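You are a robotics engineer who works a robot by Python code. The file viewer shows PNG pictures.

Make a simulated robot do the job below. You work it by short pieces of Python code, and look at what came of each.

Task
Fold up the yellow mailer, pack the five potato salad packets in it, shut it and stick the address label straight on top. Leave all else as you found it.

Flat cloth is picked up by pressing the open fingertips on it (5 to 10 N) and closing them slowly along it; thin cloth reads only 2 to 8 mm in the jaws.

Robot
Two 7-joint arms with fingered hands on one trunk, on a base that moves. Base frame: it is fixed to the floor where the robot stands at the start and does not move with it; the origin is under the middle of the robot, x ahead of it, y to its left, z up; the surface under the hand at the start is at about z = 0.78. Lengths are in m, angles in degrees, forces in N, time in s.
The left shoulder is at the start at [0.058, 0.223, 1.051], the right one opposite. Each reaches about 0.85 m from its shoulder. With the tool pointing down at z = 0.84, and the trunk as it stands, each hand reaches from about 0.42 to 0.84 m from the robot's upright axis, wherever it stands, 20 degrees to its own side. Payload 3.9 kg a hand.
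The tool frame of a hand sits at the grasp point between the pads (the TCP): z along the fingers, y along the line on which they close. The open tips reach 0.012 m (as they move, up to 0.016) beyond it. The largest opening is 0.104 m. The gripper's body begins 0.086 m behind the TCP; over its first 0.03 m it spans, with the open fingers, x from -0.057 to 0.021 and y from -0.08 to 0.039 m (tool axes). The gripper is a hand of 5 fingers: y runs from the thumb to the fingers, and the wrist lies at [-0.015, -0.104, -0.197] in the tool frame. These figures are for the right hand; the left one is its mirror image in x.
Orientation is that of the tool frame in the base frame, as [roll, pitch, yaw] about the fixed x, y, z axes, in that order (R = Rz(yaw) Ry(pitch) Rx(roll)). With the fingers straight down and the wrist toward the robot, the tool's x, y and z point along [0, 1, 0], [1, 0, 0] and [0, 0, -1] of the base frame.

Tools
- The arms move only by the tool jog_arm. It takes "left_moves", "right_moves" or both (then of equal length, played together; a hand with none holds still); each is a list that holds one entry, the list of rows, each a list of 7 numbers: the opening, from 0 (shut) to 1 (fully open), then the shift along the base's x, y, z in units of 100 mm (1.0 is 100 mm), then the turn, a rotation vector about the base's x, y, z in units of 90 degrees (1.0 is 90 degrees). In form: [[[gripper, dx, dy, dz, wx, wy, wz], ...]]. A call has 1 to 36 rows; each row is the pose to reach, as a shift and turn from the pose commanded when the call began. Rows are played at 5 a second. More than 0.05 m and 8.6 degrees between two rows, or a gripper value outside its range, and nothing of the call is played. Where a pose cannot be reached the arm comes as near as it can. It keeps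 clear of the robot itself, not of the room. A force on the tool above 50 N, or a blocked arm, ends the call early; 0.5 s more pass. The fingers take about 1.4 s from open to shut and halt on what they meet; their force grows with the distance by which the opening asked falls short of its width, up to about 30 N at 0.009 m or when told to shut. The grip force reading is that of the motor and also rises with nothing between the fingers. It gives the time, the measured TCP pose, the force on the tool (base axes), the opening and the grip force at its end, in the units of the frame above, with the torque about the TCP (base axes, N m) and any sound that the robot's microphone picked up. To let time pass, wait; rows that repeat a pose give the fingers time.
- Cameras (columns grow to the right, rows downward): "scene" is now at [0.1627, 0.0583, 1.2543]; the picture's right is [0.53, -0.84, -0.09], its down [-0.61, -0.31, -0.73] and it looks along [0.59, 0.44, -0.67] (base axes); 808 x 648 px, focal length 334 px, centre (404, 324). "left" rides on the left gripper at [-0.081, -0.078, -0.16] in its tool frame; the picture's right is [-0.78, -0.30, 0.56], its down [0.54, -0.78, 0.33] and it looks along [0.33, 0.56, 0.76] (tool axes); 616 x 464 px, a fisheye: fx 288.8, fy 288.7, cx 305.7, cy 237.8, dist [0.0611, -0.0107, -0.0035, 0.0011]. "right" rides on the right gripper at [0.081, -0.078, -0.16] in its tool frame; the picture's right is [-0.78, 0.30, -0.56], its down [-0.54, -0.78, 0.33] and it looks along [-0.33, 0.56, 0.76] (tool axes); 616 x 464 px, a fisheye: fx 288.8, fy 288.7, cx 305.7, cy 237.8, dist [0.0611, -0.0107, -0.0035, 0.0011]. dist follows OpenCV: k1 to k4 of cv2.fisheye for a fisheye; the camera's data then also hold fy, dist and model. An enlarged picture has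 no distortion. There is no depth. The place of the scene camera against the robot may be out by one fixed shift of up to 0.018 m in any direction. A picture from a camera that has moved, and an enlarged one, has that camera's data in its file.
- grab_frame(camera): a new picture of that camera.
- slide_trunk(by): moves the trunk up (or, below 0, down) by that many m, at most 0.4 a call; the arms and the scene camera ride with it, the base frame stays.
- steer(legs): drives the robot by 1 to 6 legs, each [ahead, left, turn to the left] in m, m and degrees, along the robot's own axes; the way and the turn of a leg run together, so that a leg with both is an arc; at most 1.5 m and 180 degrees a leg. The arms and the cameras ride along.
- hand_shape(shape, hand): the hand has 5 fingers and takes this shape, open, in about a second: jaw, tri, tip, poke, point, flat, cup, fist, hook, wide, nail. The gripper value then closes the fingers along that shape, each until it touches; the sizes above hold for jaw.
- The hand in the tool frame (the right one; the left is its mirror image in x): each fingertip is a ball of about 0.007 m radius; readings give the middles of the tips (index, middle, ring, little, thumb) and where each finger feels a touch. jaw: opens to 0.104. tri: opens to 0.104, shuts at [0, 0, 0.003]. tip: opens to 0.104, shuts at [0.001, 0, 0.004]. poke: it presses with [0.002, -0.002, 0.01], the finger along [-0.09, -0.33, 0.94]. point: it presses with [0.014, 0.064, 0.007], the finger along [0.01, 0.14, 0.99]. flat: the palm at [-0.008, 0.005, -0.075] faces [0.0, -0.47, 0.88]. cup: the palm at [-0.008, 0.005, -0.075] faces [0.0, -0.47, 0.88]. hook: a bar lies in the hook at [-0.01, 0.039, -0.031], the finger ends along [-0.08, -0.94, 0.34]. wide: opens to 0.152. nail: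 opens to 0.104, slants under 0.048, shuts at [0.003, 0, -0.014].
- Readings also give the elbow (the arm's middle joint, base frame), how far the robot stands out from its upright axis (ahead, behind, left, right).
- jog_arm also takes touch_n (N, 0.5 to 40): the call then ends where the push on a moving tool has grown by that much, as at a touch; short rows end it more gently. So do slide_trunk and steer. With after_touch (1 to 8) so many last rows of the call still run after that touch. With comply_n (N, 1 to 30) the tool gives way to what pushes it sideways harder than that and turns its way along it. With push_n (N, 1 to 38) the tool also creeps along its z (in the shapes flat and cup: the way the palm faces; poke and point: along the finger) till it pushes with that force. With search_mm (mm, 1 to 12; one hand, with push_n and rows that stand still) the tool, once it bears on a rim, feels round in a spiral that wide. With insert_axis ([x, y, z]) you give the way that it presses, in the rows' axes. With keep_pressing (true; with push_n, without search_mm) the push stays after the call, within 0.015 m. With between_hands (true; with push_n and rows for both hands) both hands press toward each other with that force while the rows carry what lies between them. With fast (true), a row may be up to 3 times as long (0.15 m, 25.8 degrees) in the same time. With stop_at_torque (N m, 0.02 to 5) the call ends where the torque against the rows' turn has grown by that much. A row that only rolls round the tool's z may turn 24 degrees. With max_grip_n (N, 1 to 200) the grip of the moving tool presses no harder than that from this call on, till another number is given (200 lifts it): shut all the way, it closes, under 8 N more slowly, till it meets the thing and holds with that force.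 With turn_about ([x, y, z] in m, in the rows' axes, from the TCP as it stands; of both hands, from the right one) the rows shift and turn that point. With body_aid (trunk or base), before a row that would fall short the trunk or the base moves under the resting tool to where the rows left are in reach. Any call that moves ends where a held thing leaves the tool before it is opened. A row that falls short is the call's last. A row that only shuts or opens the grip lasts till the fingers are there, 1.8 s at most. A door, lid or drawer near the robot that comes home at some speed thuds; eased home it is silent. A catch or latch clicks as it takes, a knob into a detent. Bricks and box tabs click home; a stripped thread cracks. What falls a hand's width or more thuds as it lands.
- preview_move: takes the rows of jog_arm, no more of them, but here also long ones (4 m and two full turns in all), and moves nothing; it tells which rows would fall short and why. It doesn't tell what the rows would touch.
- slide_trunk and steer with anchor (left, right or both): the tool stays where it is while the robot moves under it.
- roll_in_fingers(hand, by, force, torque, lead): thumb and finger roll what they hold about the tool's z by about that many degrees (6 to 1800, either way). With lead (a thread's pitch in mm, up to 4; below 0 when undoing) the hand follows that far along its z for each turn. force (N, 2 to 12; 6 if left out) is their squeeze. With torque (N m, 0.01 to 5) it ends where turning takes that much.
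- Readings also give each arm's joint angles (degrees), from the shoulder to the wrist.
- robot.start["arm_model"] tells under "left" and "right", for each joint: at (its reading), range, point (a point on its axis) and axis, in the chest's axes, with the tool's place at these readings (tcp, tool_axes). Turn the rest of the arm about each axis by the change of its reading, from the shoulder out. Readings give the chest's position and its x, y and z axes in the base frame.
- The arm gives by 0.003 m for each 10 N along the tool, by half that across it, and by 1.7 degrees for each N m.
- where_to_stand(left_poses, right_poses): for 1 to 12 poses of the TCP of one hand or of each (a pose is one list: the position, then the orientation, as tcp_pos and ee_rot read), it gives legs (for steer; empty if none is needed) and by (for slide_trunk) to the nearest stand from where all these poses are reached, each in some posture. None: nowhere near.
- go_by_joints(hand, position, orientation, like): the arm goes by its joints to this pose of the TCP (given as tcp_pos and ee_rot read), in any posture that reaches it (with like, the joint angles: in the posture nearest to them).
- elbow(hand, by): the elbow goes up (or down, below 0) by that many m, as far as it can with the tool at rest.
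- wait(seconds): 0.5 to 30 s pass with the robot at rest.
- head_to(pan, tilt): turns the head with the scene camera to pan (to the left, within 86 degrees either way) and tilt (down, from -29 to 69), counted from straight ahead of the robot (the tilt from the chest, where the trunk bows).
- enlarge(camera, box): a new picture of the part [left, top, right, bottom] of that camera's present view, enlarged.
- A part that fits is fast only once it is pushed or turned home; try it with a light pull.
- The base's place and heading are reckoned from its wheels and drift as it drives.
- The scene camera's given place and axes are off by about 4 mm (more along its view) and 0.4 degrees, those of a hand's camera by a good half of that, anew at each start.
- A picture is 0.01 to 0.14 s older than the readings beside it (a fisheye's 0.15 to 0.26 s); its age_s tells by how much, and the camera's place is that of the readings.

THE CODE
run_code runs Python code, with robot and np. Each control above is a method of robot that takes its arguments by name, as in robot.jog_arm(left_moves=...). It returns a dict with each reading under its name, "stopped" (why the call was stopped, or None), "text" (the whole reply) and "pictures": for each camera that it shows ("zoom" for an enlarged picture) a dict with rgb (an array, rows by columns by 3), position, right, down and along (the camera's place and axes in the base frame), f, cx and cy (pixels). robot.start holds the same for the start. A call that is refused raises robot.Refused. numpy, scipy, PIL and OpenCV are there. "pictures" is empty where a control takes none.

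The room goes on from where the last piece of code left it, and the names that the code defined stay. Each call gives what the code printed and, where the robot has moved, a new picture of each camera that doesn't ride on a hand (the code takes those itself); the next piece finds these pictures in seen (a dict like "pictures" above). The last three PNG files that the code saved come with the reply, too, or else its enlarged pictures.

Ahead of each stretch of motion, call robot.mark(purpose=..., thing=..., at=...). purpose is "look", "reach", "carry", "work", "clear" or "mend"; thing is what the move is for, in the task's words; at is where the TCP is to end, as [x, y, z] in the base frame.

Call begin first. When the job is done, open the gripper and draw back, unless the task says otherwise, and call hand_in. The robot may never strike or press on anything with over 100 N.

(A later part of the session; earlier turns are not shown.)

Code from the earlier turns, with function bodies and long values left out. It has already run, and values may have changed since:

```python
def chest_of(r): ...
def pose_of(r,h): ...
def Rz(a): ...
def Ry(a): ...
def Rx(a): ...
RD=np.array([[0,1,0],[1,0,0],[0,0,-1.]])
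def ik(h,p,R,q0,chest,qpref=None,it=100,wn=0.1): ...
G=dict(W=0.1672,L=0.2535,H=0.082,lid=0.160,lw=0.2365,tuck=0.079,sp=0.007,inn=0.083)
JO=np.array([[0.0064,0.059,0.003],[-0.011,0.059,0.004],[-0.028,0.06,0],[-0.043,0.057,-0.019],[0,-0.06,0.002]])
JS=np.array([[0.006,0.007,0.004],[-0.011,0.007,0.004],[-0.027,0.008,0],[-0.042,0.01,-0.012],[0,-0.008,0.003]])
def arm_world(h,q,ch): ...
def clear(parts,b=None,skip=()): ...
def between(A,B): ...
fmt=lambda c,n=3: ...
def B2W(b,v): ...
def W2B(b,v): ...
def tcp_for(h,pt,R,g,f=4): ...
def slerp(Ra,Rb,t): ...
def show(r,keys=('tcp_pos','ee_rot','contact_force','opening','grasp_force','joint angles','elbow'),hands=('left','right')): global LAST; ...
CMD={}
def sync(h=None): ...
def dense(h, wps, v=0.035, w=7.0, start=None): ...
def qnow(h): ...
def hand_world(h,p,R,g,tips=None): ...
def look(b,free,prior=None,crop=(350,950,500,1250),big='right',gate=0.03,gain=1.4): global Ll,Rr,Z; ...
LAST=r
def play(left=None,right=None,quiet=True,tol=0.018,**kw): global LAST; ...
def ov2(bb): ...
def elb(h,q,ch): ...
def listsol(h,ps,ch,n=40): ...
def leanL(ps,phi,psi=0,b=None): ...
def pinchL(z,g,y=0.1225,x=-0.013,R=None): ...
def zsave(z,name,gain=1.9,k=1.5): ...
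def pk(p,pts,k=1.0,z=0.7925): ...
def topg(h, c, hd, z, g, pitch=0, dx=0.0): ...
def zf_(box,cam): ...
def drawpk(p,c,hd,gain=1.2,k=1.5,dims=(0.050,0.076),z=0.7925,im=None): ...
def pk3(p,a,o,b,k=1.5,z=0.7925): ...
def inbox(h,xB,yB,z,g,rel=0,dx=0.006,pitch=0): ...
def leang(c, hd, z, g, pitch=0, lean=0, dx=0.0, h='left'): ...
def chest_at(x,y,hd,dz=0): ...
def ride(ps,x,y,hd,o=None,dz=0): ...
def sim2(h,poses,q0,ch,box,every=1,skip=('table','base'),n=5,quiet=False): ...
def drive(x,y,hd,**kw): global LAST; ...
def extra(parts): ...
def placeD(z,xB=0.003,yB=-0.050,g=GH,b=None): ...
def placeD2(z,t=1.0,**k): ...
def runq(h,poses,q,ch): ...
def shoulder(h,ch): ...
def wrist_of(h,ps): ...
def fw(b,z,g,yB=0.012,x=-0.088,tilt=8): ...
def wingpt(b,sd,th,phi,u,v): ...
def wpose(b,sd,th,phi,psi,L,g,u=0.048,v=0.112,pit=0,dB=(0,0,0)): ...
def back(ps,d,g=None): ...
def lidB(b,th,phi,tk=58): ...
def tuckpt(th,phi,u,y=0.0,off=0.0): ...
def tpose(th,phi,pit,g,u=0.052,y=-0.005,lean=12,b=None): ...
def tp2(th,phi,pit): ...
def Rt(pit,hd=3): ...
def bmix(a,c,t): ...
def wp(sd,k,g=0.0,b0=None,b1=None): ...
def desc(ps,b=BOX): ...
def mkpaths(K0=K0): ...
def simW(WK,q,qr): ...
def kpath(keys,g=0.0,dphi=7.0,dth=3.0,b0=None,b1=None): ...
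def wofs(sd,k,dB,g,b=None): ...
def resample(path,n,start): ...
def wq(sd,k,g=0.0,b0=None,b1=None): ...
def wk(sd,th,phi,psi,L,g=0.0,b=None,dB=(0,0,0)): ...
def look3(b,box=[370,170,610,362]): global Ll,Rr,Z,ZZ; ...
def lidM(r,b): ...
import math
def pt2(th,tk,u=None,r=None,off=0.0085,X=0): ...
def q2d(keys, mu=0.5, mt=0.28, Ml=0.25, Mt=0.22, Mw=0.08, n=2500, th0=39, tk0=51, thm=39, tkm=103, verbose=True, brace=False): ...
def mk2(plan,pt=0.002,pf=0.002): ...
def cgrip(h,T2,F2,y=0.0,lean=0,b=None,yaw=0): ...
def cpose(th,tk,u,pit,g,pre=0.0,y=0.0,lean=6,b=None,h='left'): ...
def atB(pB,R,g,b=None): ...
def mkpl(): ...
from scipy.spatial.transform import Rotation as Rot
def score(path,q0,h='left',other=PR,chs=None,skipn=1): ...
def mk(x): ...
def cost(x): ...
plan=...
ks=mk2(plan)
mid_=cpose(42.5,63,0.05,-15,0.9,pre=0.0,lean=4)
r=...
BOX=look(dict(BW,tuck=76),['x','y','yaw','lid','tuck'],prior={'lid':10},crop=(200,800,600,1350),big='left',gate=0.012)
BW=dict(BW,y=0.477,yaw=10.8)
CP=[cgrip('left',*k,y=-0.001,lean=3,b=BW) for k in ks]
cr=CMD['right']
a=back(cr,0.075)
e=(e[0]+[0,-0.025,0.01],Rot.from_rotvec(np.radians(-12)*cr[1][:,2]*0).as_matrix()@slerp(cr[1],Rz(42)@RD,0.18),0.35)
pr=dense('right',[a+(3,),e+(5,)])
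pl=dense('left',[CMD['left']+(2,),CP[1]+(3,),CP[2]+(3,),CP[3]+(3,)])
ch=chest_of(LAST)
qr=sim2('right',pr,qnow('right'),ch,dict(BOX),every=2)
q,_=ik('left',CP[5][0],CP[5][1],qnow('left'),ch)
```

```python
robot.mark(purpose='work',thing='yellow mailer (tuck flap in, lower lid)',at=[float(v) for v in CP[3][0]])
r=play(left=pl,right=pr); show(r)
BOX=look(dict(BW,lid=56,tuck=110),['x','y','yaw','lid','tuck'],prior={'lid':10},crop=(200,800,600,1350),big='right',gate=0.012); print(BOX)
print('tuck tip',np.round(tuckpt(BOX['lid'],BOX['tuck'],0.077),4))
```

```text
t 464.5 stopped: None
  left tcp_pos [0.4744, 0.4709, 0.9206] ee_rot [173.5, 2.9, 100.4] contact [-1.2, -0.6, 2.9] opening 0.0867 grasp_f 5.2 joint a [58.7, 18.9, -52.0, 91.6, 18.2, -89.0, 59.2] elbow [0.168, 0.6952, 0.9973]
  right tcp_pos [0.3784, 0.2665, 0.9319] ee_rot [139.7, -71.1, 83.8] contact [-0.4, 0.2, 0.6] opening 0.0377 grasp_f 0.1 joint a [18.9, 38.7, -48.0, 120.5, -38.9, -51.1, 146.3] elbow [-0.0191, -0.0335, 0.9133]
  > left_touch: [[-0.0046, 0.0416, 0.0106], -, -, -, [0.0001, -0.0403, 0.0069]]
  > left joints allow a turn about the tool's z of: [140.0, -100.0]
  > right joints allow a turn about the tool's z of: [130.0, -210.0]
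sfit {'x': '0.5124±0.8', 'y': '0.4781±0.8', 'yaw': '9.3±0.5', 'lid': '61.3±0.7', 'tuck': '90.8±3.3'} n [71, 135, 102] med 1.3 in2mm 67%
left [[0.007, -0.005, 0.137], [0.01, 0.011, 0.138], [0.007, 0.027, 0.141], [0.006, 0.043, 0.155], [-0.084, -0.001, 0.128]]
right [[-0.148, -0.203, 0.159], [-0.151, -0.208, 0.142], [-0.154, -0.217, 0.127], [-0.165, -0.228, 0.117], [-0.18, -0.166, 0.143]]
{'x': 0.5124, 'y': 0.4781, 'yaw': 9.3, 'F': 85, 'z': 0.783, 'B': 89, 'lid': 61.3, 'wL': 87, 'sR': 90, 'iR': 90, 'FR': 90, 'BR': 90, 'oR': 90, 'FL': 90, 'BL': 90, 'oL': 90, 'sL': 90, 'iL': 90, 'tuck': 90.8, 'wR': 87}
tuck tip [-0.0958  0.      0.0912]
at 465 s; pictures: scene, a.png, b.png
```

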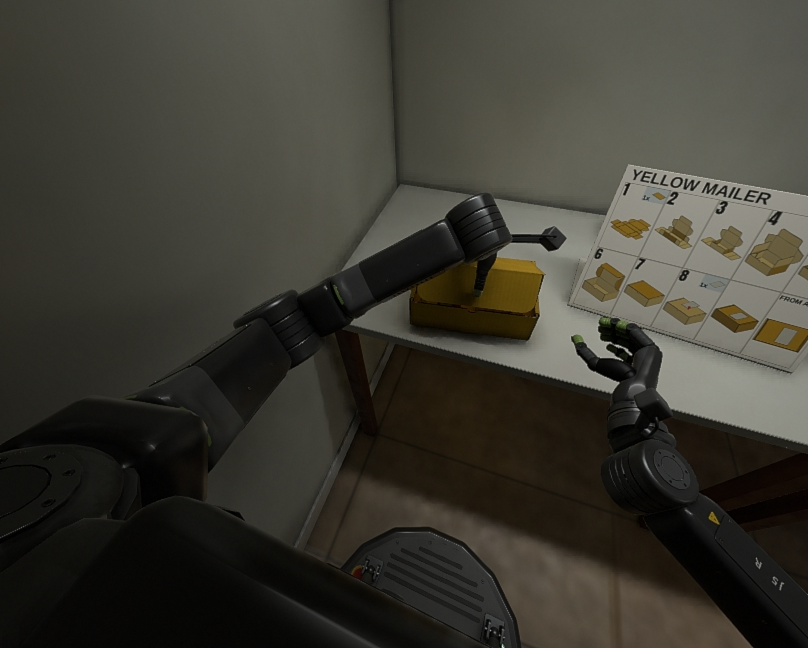

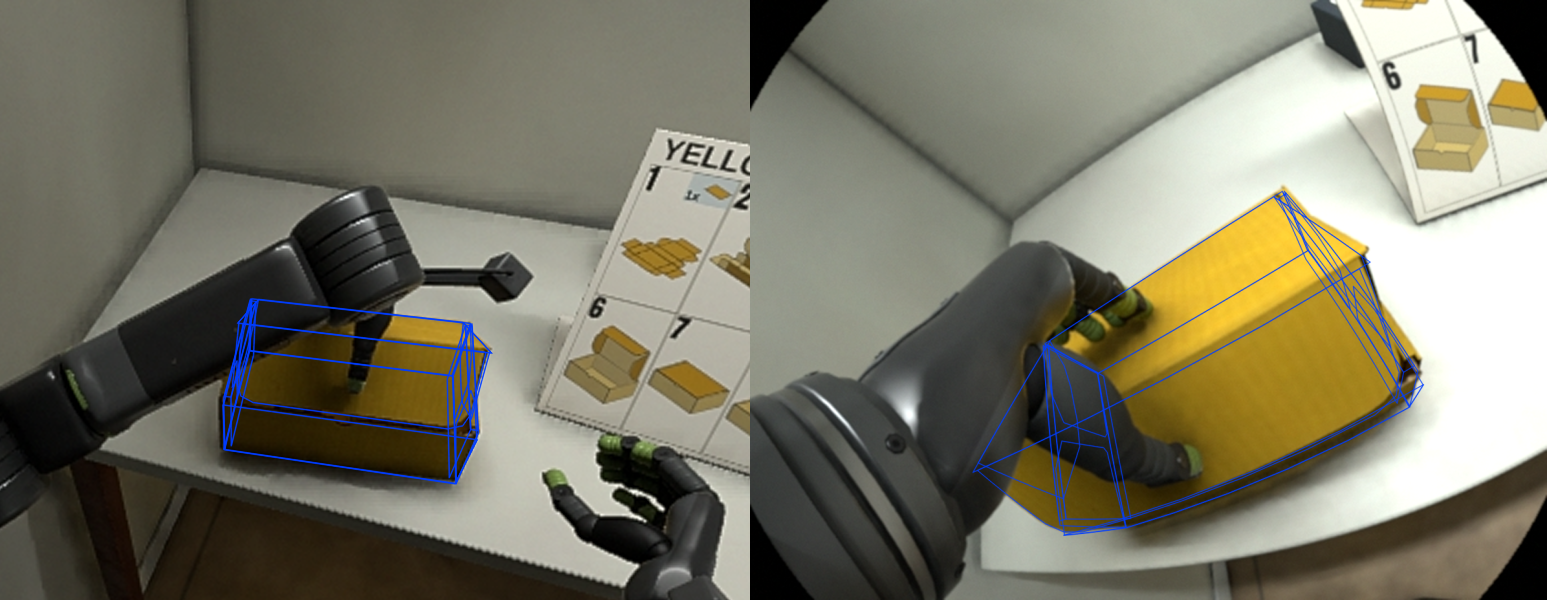

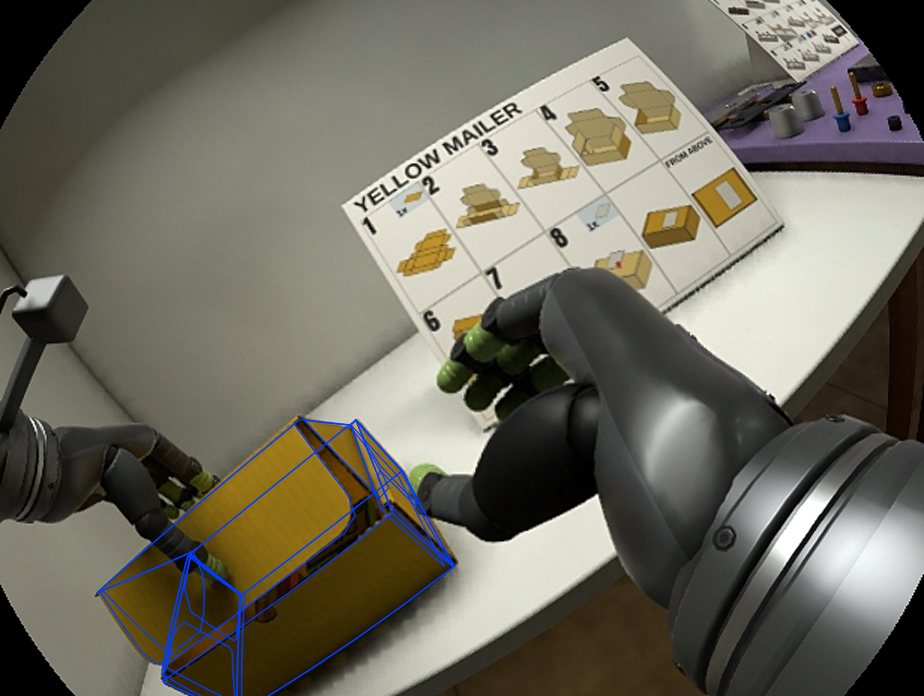

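```python
print(LAST['left_fingertips'],LAST['left_moment'])
BW=dict(BOX)
def aboutLid(ps,dth,b=None,g=None,d=(0,0,0)):
    b=b or BW; hp=B2W(b,np.array([G['W']/2,0,G['H']])); Q=Rz(b['yaw'])@Ry(-dth)@Rz(-b['yaw'])
    return (hp+Q@(ps[0]-hp)+Rz(b['yaw'])@np.array(d,float),Q@ps[1],ps[2] if g is None else g)
def rpush(th,tk,u,pre=0.0,pit=72,g=0.25,y=-0.04,lean=22,yaw=8,b=None):
    b=b or BW; T2=pt2(th,tk,u=u,off=0.0085-pre); R=Rz(b['yaw']+yaw)@Ry(-pit)@Rx(lean)@RD
    return (tcp_for('right',B2W(b,np.array([T2[0],y,T2[1]])),R,g,4),R,g)
lu=aboutLid(CMD['left'],-5); print(np.round(W2B(BW,CMD['left'][0]),3),np.round(W2B(BW,lu[0]),3))
ch=chest_of(LAST); ql,_=ik('left',lu[0],lu[1],qnow('left'),ch); PL={**hand_world('left',lu[0],lu[1],0.75),**arm_world('left',ql,ch)}
for pit,lean,yaw in ((72,22,8),(70,35,15),(62,20,15),(75,10,20)):
    r0=rpush(57,91,0.06,-0.008,pit=pit,lean=lean,yaw=yaw); pr=dense('right',[r0]); q,E,M,err=runq('right',pr,qnow('right'),ch); print(pit,lean,yaw,len(pr),np.round(np.degrees(q)).astype(int),'m%.0f'%M,np.round(E[-1],2))
    for th,tk in ((57,91),(57,108),(67,106)):
        ps=rpush(th,tk,0.058,0,pit=pit,lean=lean,yaw=yaw); H_={**hand_world('right',*ps),**arm_world('right',q,ch)}; d=between(H_,PL)
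        print('    ',th,tk,fmt(clear(H_,dict(BW,lid=th,tuck=tk),('base',)),5),'| %.0f'%(d[0]*1000),d[1:])
```

```text
[[-0.0044, 0.045, 0.0059], [0.0114, 0.0487, 0.0041], [0.0265, 0.0466, 0.0004], [0.0418, 0.0477, -0.014], [0.0009, -0.0459, 0.0043]] [-0.05, 0.07, 0.0]
[-0.038 -0.001  0.134] [-0.033 -0.001  0.144]
72 22 8 11 [ 40  25 -67  90 -97 -32 145] m26 [0.08 0.04 0.92]
     57 91 thumb/tuck:0 ring/tuck:1 mid/tuck:5 lit/tuck:6 ring/lid:11 | 14 ('idx', 'thumb')
     57 108 ring/tuck:-7 lit/tuck:-7 mid/tuck:-6 thumb/tuck:1 idx/tuck:2 | 17 ('idx', 'thumb')
     67 106 mid/tuck:-8 lit/tuck:-8 ring/tuck:-7 thumb/F:-5 idx/tuck:-3 | 19 ('idx', 'thumb')
70 35 15 11 [  77   25 -118   80  -92  -57  171] m1 [0.18 0.03 1.07]
     57 91 ring/tuck:-8 lit/tuck:-7 thumb/tuck:0 lit/lid:1 mid/tuck:1 | 13 ('idx', 'thumb')
     57 108 ring/tuck:-8 lit/tuck:-8 mid/tuck:-7 lit/lid:-6 ring/lid:-4 | 16 ('idx', 'thumb')
     67 106 lit/tuck:-10 mid/tuck:-9 ring/tuck:-9 ring/lid:-8 lit/lid:-7 | 18 ('idx', 'thumb')
62 20 15 10 [ 42  28 -65  94 -78 -19 132] m26 [0.09 0.02 0.94]
     57 91 ring/tuck:-8 lit/tuck:-4 mid/tuck:-2 thumb/tuck:0 lit/lid:5 | 12 ('idx', 'thumb')
     57 108 lit/tuck:-8 ring/tuck:-8 mid/tuck:-7 lit/lid:-5 idx/tuck:-4 | 18 ('idx', 'thumb')
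     67 106 ring/tuck:-9 mid/tuck:-9 ring/lid:-8 lit/tuck:-8 lit/lid:-8 | 18 ('idx', 'thumb')
75 10 20 11 [  40   25  -69   89 -103  -34  148] m24 [0.09 0.03 0.93]
     57 91 thumb/tuck:0 ring/tuck:4 mid/tuck:8 lit/tuck:10 ring/lid:13 | 12 ('idx', 'thumb')
     57 108 ring/tuck:-8 mid/tuck:-4 lit/tuck:-3 thumb/tuck:1 idx/tuck:5 | 15 ('idx', 'thumb')
     67 106 ring/tuck:-7 mid/tuck:-7 lit/tuck:-7 thumb/F:-6 idx/tuck:-1 | 17 ('idx', 'thumb')
at 465 s; pictures: none, as the robot has not moved
```

```python
for pit,lean,yaw,g in ((84,5,12,0.15),(86,10,8,0.2),(82,0,15,0.1),(86,15,5,0.25)):
    kw=dict(pit=pit,lean=lean,yaw=yaw,g=g,y=-0.043)
    r0=rpush(57,91,0.06,-0.008,**kw); pr=dense('right',[r0]); q,E,M,err=runq('right',pr,qnow('right'),ch); print(kw,len(pr),np.round(np.degrees(q)).astype(int),'m%.0f'%M,np.round(E[-1],2))
    for th,tk in ((57,91),(57,108),(66,105)):
        ps=rpush(th,tk,0.056,0,**kw); H_={**hand_world('right',*ps),**arm_world('right',q,ch)}; d=between(H_,PL)
        print('    ',th,tk,fmt(clear(H_,dict(BW,lid=th,tuck=tk),('base',)),6),'| %.0f'%(d[0]*1000),d[1:], fmt([o_ for o_ in clear(H_) if o_[2]=='table'],1))
```

```text
{'pit': 84, 'lean': 5, 'yaw': 12, 'g': 0.15, 'y': -0.043} 11 [  36   19  -70   84 -105  -50  137] m26 [0.07 0.07 0.9 ]
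     57 91 thumb/tuck:0 ring/tuck:11 mid/tuck:11 idx/tuck:15 lit/tuck:19 ring/lid:26 | 19 ('idx', 'thumb') wrist/table:85
     57 108 thumb/tuck:1 ring/tuck:2 mid/tuck:3 idx/tuck:8 lit/tuck:10 thumb/F:15 | 19 ('idx', 'thumb') wrist/table:68
     66 105 thumb/F:-4 ring/tuck:-1 mid/tuck:-1 thumb/tuck:1 idx/tuck:4 lit/tuck:7 | 23 ('idx', 'thumb') wrist/table:54
{'pit': 86, 'lean': 10, 'yaw': 8, 'g': 0.2, 'y': -0.043} 11 [  36   19  -70   82 -109  -51  141] m26 [0.08 0.07 0.9 ]
     57 91 thumb/tuck:0 ring/tuck:13 mid/tuck:14 idx/tuck:19 lit/tuck:21 ring/lid:25 | 19 ('idx', 'thumb') wrist/table:79
     57 108 thumb/tuck:1 ring/tuck:4 mid/tuck:5 idx/tuck:10 lit/tuck:12 thumb/F:15 | 19 ('idx', 'thumb') wrist/table:63
     66 105 thumb/F:-4 ring/tuck:-0 mid/tuck:1 thumb/tuck:1 idx/tuck:6 lit/tuck:8 | 22 ('idx', 'thumb') wrist/table:51
{'pit': 82, 'lean': 0, 'yaw': 15, 'g': 0.1, 'y': -0.043} 11 [  36   19  -70   85 -101  -50  131] m26 [0.07 0.07 0.9 ]
     57 91 thumb/tuck:0 mid/tuck:8 ring/tuck:8 idx/tuck:12 lit/tuck:17 thumb/F:28 | 19 ('idx', 'thumb') wrist/table:90
     57 108 thumb/tuck:1 ring/tuck:1 mid/tuck:1 idx/tuck:6 lit/tuck:10 thumb/F:15 | 19 ('idx', 'thumb') wrist/table:74
     66 105 thumb/F:-4 ring/tuck:-2 mid/tuck:-1 thumb/tuck:1 idx/tuck:3 lit/tuck:7 | 23 ('idx', 'thumb') wrist/table:58
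{'pit': 86, 'lean': 15, 'yaw': 5, 'g': 0.25, 'y': -0.043} 11 [  37   19  -70   82 -110  -50  144] m26 [0.08 0.07 0.91]
     57 91 thumb/tuck:0 ring/tuck:15 mid/tuck:16 idx/tuck:21 ring/lid:22 lit/tuck:22 | 19 ('idx', 'thumb') wrist/table:78
     57 108 thumb/tuck:1 ring/tuck:4 mid/tuck:5 idx/tuck:11 lit/tuck:11 ring/lid:12 | 19 ('idx', 'thumb') wrist/table:61
     66 105 thumb/F:-4 ring/tuck:-1 mid/tuck:1 thumb/tuck:1 idx/tuck:7 lit/tuck:7 | 21 ('idx', 'thumb') wrist/table:52
at 465 s; pictures: none, as the robot has not moved
```

```python
KW=dict(pit=86,lean=10,yaw=8,g=0.2,y=-0.044)
r0=rpush(57,91,0.06,-0.009,**KW); r1=(r0[0]+Rz(BW['yaw'])@[-0.03,-0.018,0.002],slerp(CMD['right'][1],r0[1],0.9),0.2)
pr=dense('right',[r1,r0+(2,)]); qr=sim2('right',pr,qnow('right'),ch,BW,every=3,skip=('base',))
pl=dense('left',[CMD['left']+(len(pr)-6,),lu+(4,)])
robot.mark(purpose='mend',thing='yellow mailer (tuck flap still outside the front wall)',at=[float(v) for v in r0[0]])
r=play(left=pl,right=pr); show(r)
BOX=look(dict(BW,lid=57),['x','y','yaw','lid','tuck'],prior={'lid':10},crop=(200,800,600,1350),big='right',gate=0.012); print(BOX)
print('tuck tip',np.round(tuckpt(BOX['lid'],BOX['tuck'],0.077),4))
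```

```text
0 [0.38  0.279 0.932] e0 [ 19  36 -50 118 -46 -51 144] m26 el [-0.01 -0.02  0.9 ] thumb/tuck:95 thumb/F:99 thumb/FR:99 idx/tuck:102 mid/tuck:102
3 [0.384 0.318 0.932] e0 [ 21  30 -55 110 -69 -50 142] m30 el [-0.    0.01  0.89] thumb/tuck:70 mid/tuck:72 idx/tuck:74 ring/tuck:77 idx/lid:79
6 [0.389 0.356 0.932] e0 [ 25  26 -61 101 -88 -50 142] m30 el [0.02 0.03 0.89] ring/tuck:54 thumb/tuck:54 mid/tuck:54 idx/tuck:62 mid/lid:64
9 [0.393 0.395 0.932] e0 [  31   23  -67   92 -103  -51  139] m33 el [0.05 0.05 0.89] thumb/tuck:41 ring/tuck:48 mid/tuck:50 lit/tuck:55 ring/lid:56
11 [0.42  0.418 0.93 ] e0 [  36   19  -69   82 -109  -51  141] m31 el [0.07 0.07 0.9 ] thumb/tuck:13 ring/tuck:24 mid/tuck:24 ring/lid:27 mid/lid:28
   worst thumb/tuck:13@11 ring/lid:27@11 thumb/F:34@11 lit/wR:50@11 thumb/FR:74@6 thumb/sR:76@11
t 467.6 stopped: None
  left tcp_pos [0.4789, 0.4726, 0.9266] ee_rot [178.0, 2.9, 100.6] contact [-0.9, -0.7, 1.4] opening 0.0872 grasp_f 4.5 joint a [61.2, 17.5, -50.0, 87.6, 22.8, -91.1, 56.4] elbow [0.1798, 0.6867, 1.0084]
  right tcp_pos [0.42, 0.4179, 0.9279] ee_rot [94.2, -0.6, 117.1] contact [-0.7, 0.0, -0.2] opening 0.0235 grasp_f 0.1 joint a [35.5, 19.0, -68.9, 82.9, -109.1, -51.0, 140.6] elbow [0.0713, 0.071, 0.9032]
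  > left_touch: [[-0.0056, 0.0416, 0.011], -, -, -, [-0.0003, -0.0408, 0.0083]]
  > left joints allow a turn about the tool's z of: [120.0, -50.0]
  > right joints allow a turn about the tool's z of: [100.0, -280.0]
sfit {'x': '0.5229±0.7', 'y': '0.4815±0.7', 'yaw': '9.1±0.6', 'lid': '59.1±0.4', 'tuck': '79.9±1.1'} n [45, 137, 216] med 0.8 in2mm 75%
left [[0.0, -0.005, 0.14], [0.004, 0.011, 0.141], [0.001, 0.026, 0.143], [0.001, 0.042, 0.157], [-0.091, -0.002, 0.138]]
right [[-0.107, -0.04, 0.163], [-0.104, -0.057, 0.163], [-0.102, -0.071, 0.162], [-0.109, -0.091, 0.166], [-0.11, -0.046, 0.126]]
{'x': 0.5229, 'y': 0.4815, 'yaw': 9.1, 'F': 85, 'z': 0.783, 'B': 89, 'lid': 59.1, 'wL': 87, 'sR': 90, 'iR': 90, 'FR': 90, 'BR': 90, 'oR': 90, 'FL': 90, 'BL': 90, 'oL': 90, 'sL': 90, 'iL': 90, 'tuck': 79.9, 'wR': 87}
tuck tip [-0.1071  0.      0.1066]
at 468 s; pictures: scene, a.png, b.png
```

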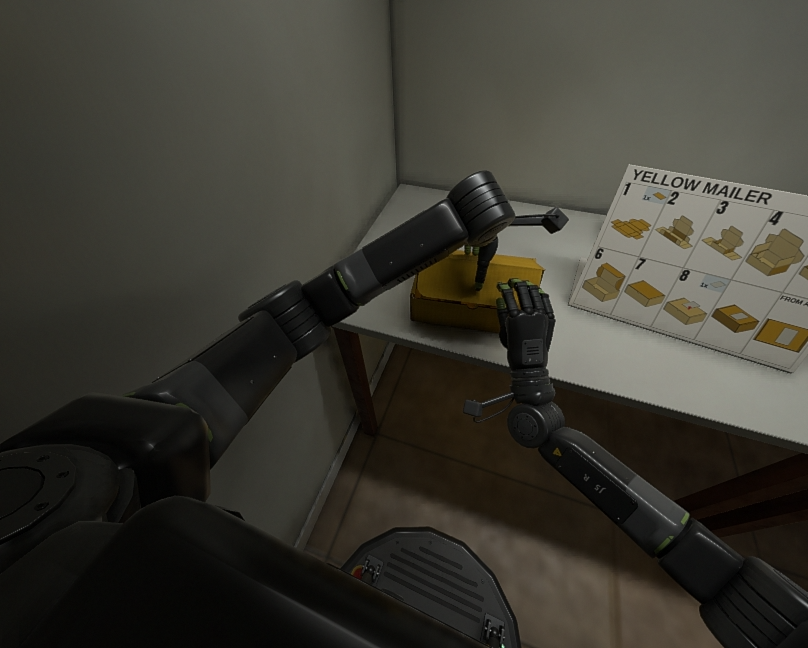

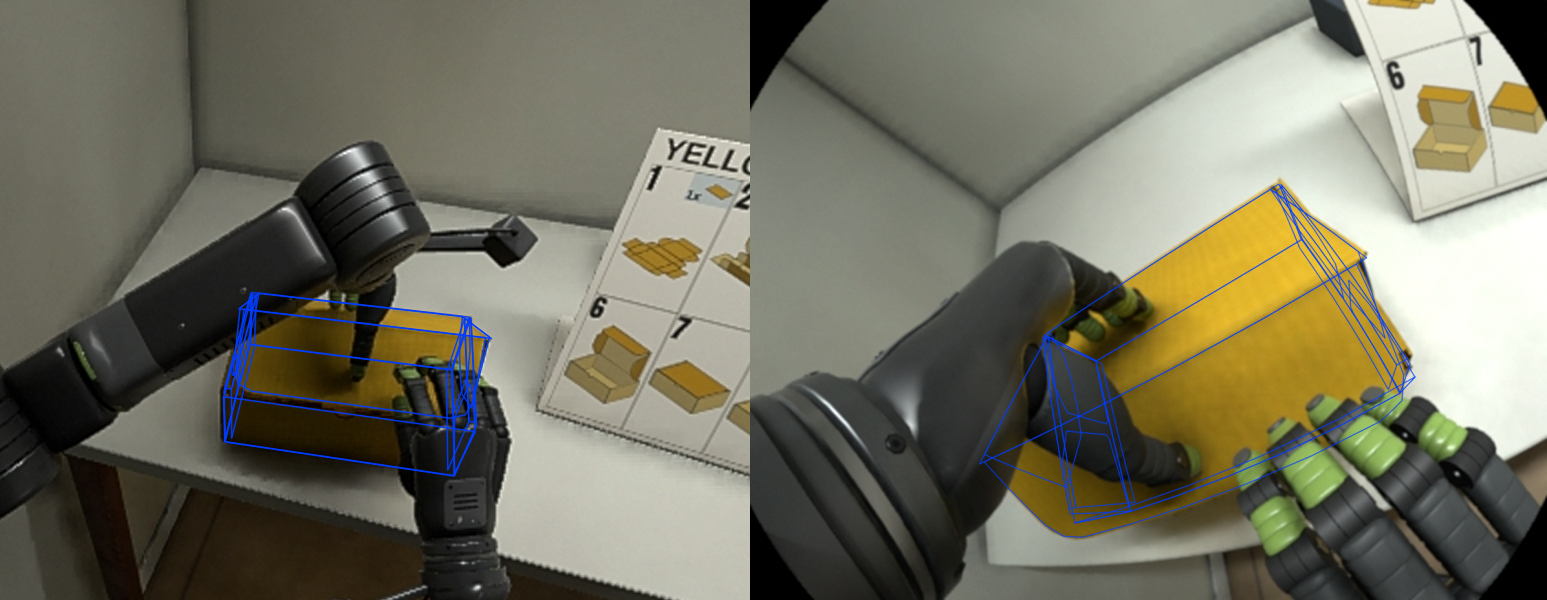

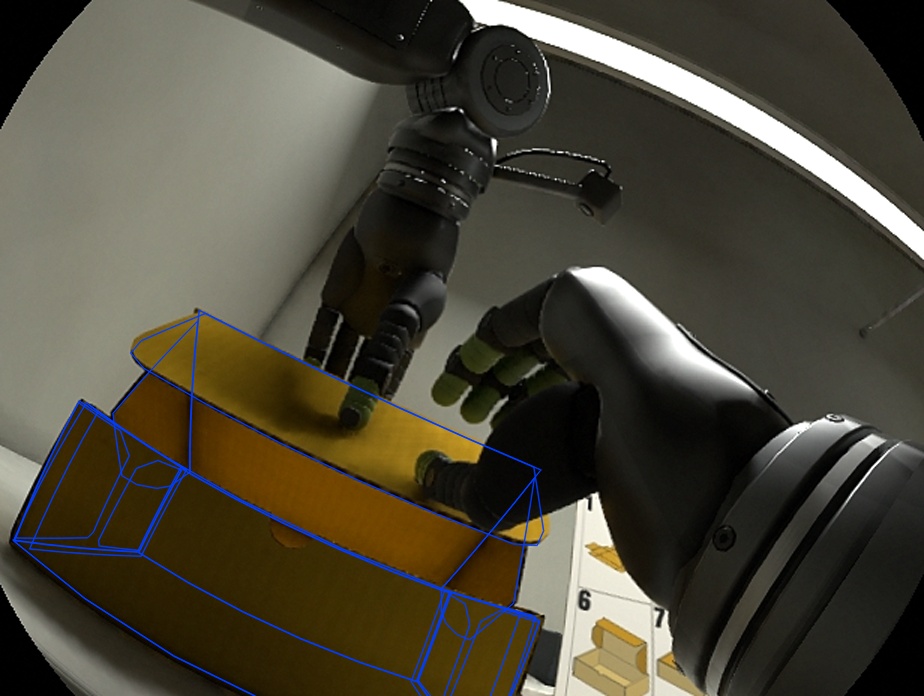

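```python
BW=dict(BOX)
KW=dict(lean=10,yaw=8,g=0.2,y=-0.046)
pr=dense('right',[rpush(59,82,0.064,0.0,pit=87,**KW)+(2,),rpush(59,94,0.061,0.002,pit=89,**KW)+(3,),rpush(59,106,0.057,0.004,pit=91,**KW)+(3,)])
qr=sim2('right',pr[-1:],qnow('right'),ch,dict(BW,tuck=106),skip=('base',))
print(between(hand_world('right',*pr[-1]),hand_world('left',*pose_of(LAST,'left'),0.75)))
robot.mark(purpose='work',thing='yellow mailer (push tuck flap in)',at=[float(v) for v in pr[-1][0]])
r=play(right=pr); show(r)
BOX=look(dict(BW,lid=60,tuck=100,x=BW['x']+0.003),['x','y','yaw','lid','tuck'],prior={'lid':10},crop=(200,800,600,1350),big='right',gate=0.012); print(BOX)
print('tuck tip',np.round(tuckpt(BOX['lid'],BOX['tuck'],0.077),4))
```

```text
0 [0.453 0.423 0.912] e0 [  40   12  -72   65 -117  -60  153] m19 el [0.1  0.11 0.91] thumb/tuck:-3 ring/tuck:3 mid/tuck:3 thumb/F:7 idx/tuck:9
   worst thumb/tuck:-3@0 thumb/F:7@0 ring/lid:17@0 lit/wR:31@0 wrist/table:37@0 thumb/iR:60@0
(np.float64(0.022823426054207736), 'idx', 'thumb')
  [right off target by 22.6 mm 3.3 deg -> resync]
t 468.9 stopped: stopped in row 5 (left hand): the held thing left the tool; the commanded pose is now the measured one
  left tcp_pos [0.4795, 0.4735, 0.9267] ee_rot [177.9, 2.9, 100.8] contact [0.3, -1.2, 1.1] opening 0.0788 grasp_f 5.3 joint a [61.1, 17.5, -50.0, 87.6, 22.7, -91.0, 56.4] elbow [0.1793, 0.688, 1.0066]
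  right tcp_pos [0.4311, 0.4191, 0.9177] ee_rot [92.2, -0.6, 117.3] contact [-1.8, -0.4, 1.9] opening 0.0212 grasp_f 0.0 joint a [37.2, 16.8, -70.6, 76.1, -112.3, -54.9, 146.0] elbow [0.0833, 0.0816, 0.9055]
  > left_touch: [[-0.0049, 0.0425, 0.0102], -, -, -, -]
  > right_touch: [-, -, -, -, [-0.0043, -0.0178, 0.0107]]
  > right joints allow a turn about the tool's z of: [100.0, -280.0]
  > stopped in row 5 (left hand): the held thing left the tool; the commanded pose is now the measured one
sfit {'x': '0.5246±0.8', 'y': '0.4837±0.8', 'yaw': '9.8±0.6', 'lid': '59.2±0.4', 'tuck': '85.5±1.3'} n [52, 131, 192] med 1.1 in2mm 67%
left [[0.001, -0.007, 0.141], [0.001, 0.01, 0.141], [-0.003, 0.025, 0.145], [-0.003, 0.041, 0.156], [-0.086, -0.004, 0.138]]
right [[-0.099, -0.041, 0.153], [-0.096, -0.058, 0.153], [-0.094, -0.073, 0.152], [-0.101, -0.092, 0.155], [-0.101, -0.047, 0.118]]
{'x': 0.5246, 'y': 0.4837, 'yaw': 9.8, 'F': 85, 'z': 0.783, 'B': 89, 'lid': 59.2, 'wL': 87, 'sR': 90, 'iR': 90, 'FR': 90, 'BR': 90, 'oR': 90, 'FL': 90, 'BL': 90, 'oL': 90, 'sL': 90, 'iL': 90, 'tuck': 85.5, 'wR': 87}
tuck tip [-0.1013  0.      0.1016]
at 469 s; pictures: scene, a.png, b.png
```

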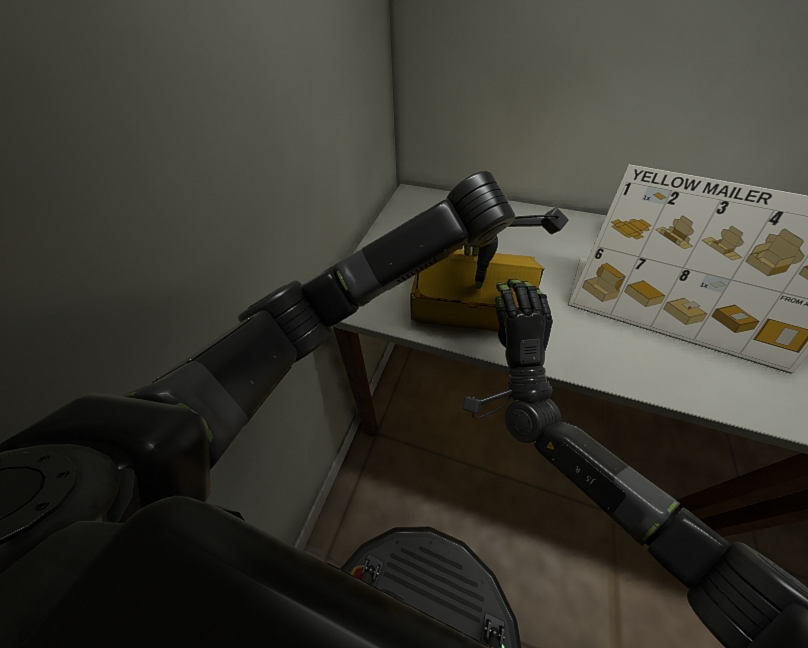

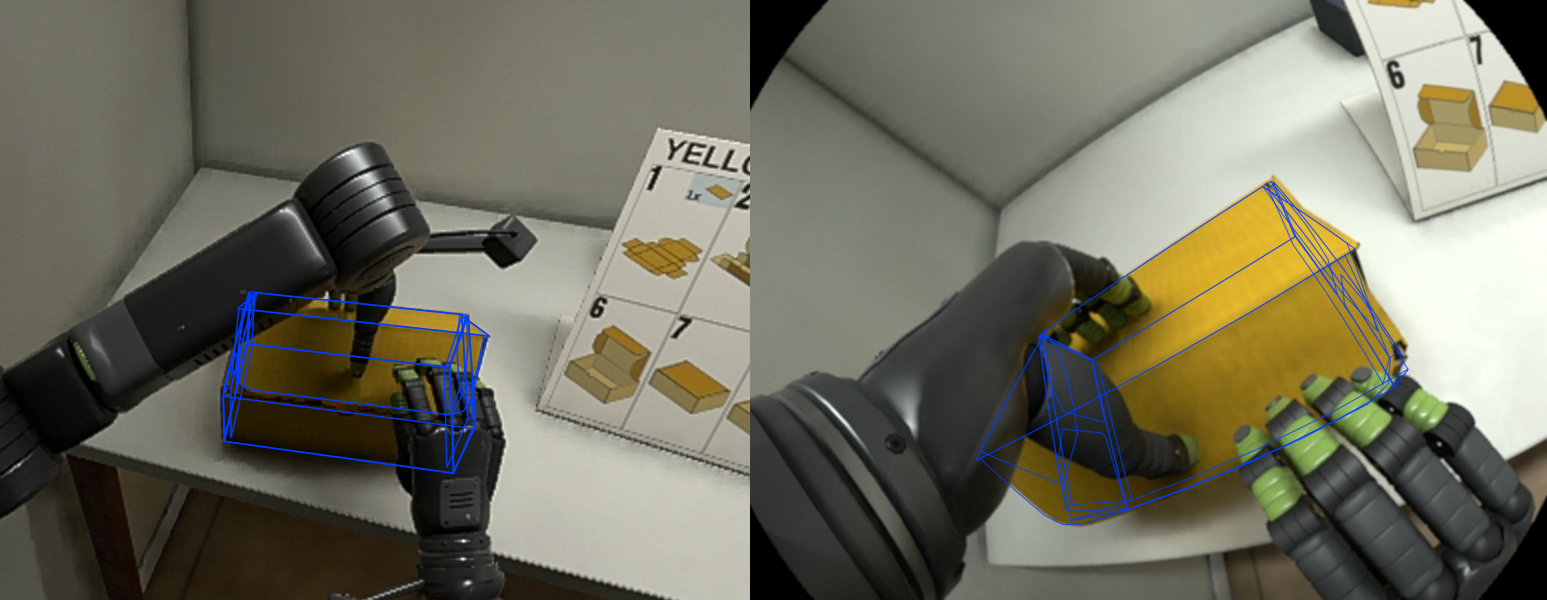

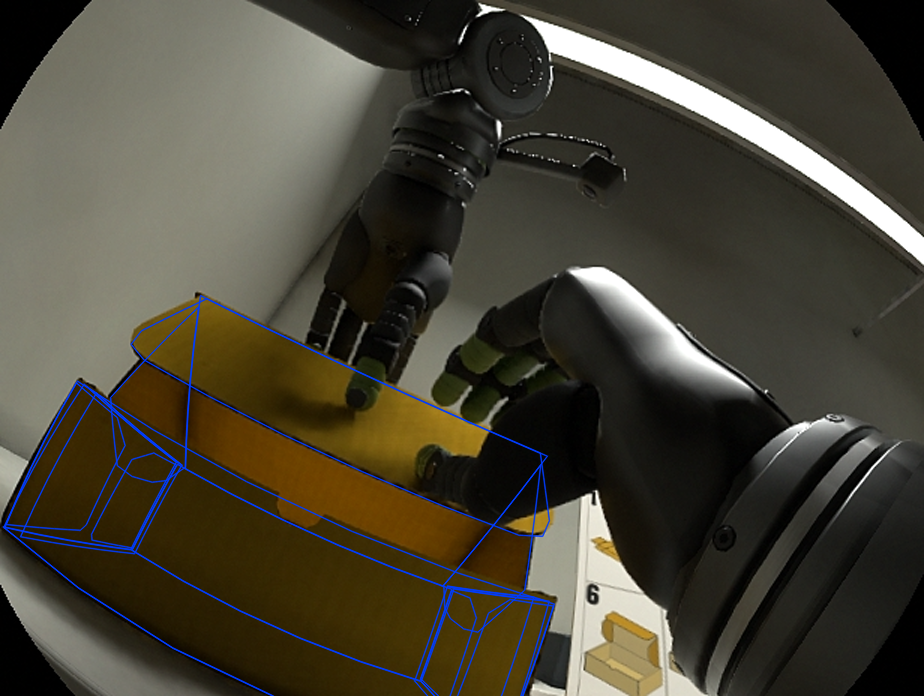

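```python
gl=CMD['left'][2]; sync('left'); print(CMD['left'][2],gl, CMD['right'][2])
BW=dict(BOX); KW=dict(lean=10,yaw=7.3,g=0.2,y=-0.046)
pr=dense('right',[rpush(59,96,0.061,0.002,pit=89.5,**KW)+(2,),rpush(59,107,0.057,0.004,pit=91,**KW)+(3,)])
r=play(right=pr); show(r)
BOX=look(dict(BW,lid=60,tuck=100,x=BW['x']+0.003),['x','y','yaw','lid','tuck','F'],prior={'lid':10,'F':5},crop=(200,800,600,1350),big='right',gate=0.012); print(BOX)
print('tuck tip',np.round(tuckpt(BOX['lid'],BOX['tuck'],0.077),4))
```

```text
0.6447672623460636 0.6447672623460636 0.2
t 471.2 stopped: None
  left tcp_pos [0.4803, 0.4734, 0.9279] ee_rot [177.8, 2.9, 100.6] contact [2.3, 1.8, 2.0] opening 0.0659 grasp_f 0.0 joint a [61.2, 17.6, -50.1, 87.6, 22.5, -90.9, 56.4] elbow [0.1782, 0.6887, 1.0089]
  right tcp_pos [0.4547, 0.4245, 0.9115] ee_rot [89.3, 0.3, 117.2] contact [-3.8, -1.9, -0.3] opening 0.023 grasp_f 0.0 joint a [40.6, 12.3, -72.4, 64.9, -115.9, -60.0, 152.7] elbow [0.1002, 0.1054, 0.9106]
  > left_touch: [-, [0.0149, 0.0412, 0.011], -, -, -]
  > right_touch: [-, -, -, -, [-0.0068, -0.0205, 0.0105]]
  > right joints allow a turn about the tool's z of: [100.0, -270.0]
sfit {'x': '0.533±0.8', 'y': '0.4859±0.8', 'yaw': '13.4±0.7', 'lid': '61.7±0.7', 'tuck': '96.1±2.7', 'F': '85.0±1.6'} n [50, 100, 159] med 0.7 in2mm 82%
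left [[-0.014, -0.009, 0.143], [-0.012, 0.009, 0.143], [-0.011, 0.025, 0.145], [-0.01, 0.041, 0.156], [-0.095, 0.0, 0.139]]
right [[-0.087, -0.035, 0.147], [-0.085, -0.052, 0.147], [-0.084, -0.067, 0.147], [-0.092, -0.086, 0.149], [-0.087, -0.042, 0.11]]
{'x': 0.533, 'y': 0.4859, 'yaw': 13.4, 'F': 85.0, 'z': 0.783, 'B': 89, 'lid': 61.7, 'wL': 87, 'sR': 90, 'iR': 90, 'FR': 90, 'BR': 90, 'oR': 90, 'FL': 90, 'BL': 90, 'oL': 90, 'sL': 90, 'iL': 90, 'tuck': 96.1, 'wR': 87}
tuck tip [-0.0894  0.      0.087 ]
at 471 s; pictures: scene, a.png, b.png
```

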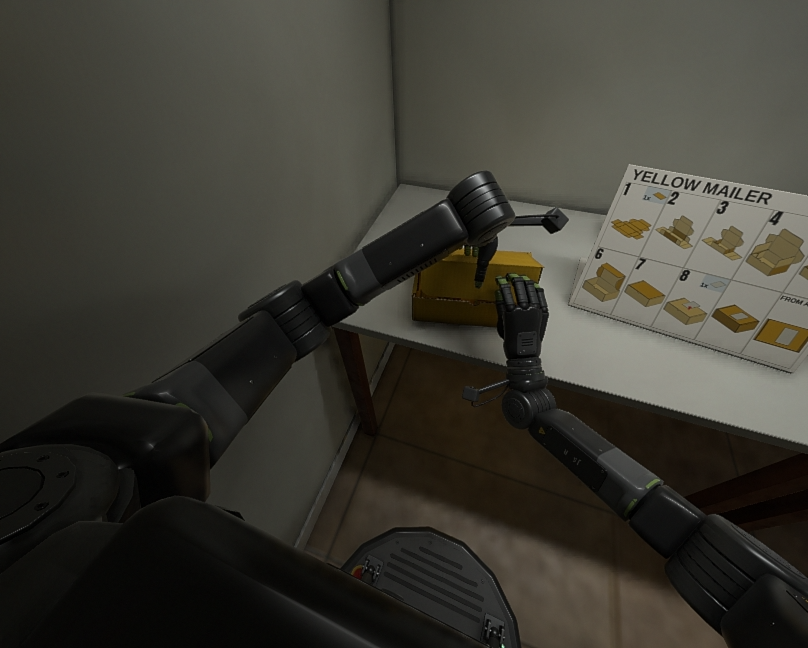

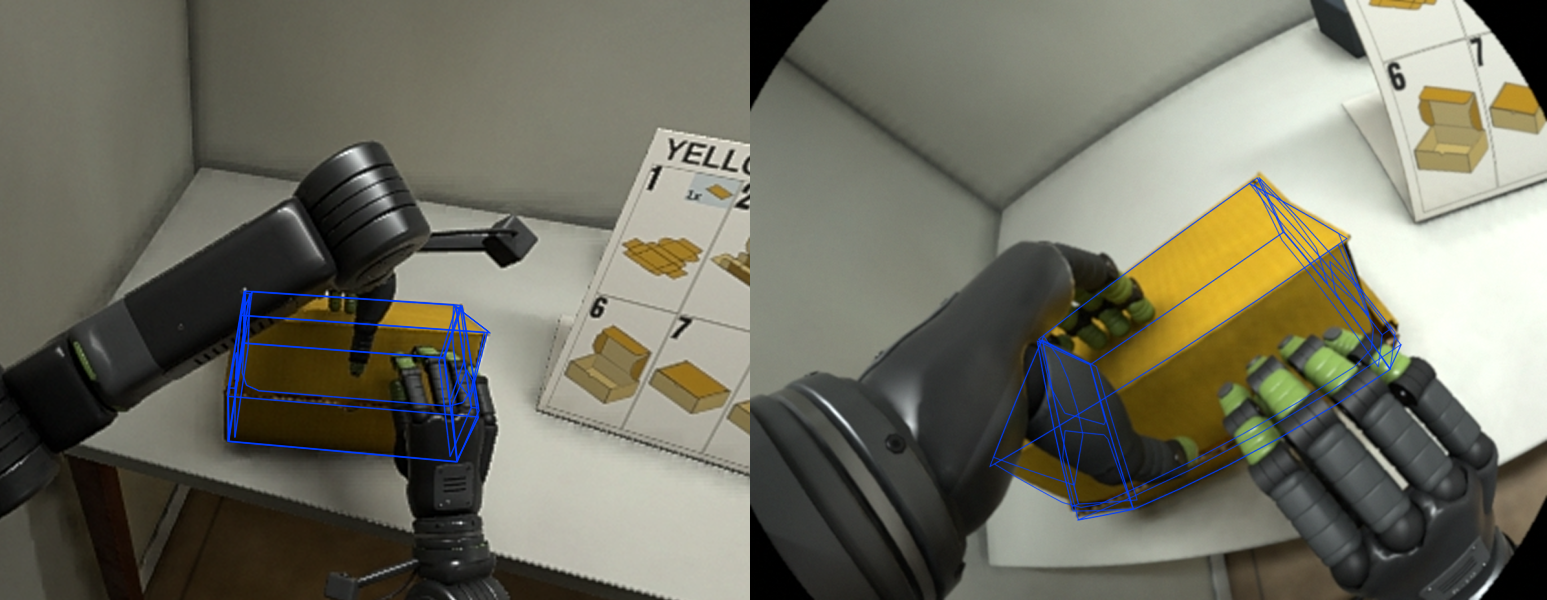

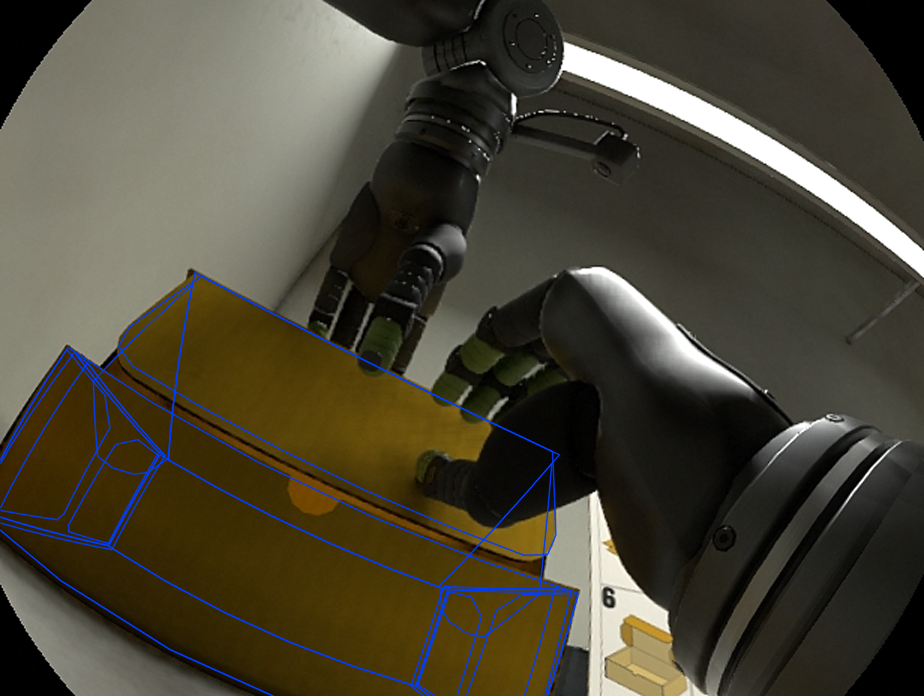

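```python
z1=zf_([250,250,490,430],'left'); z2=zf_([40,220,400,420],'right')
zsave(z1,'a.png',1.7,1.8); zsave(z2,'b.png',2.2,1.8)
for tk in (96,99,102): print(tk,np.round(tuckpt(61.7,tk,0.077),4))
```

```text
96 [-0.0895  0.      0.087 ]
99 [-0.0857  0.      0.0856]
102 [-0.0819  0.      0.0844]
at 471 s; pictures: a.png, b.png
```

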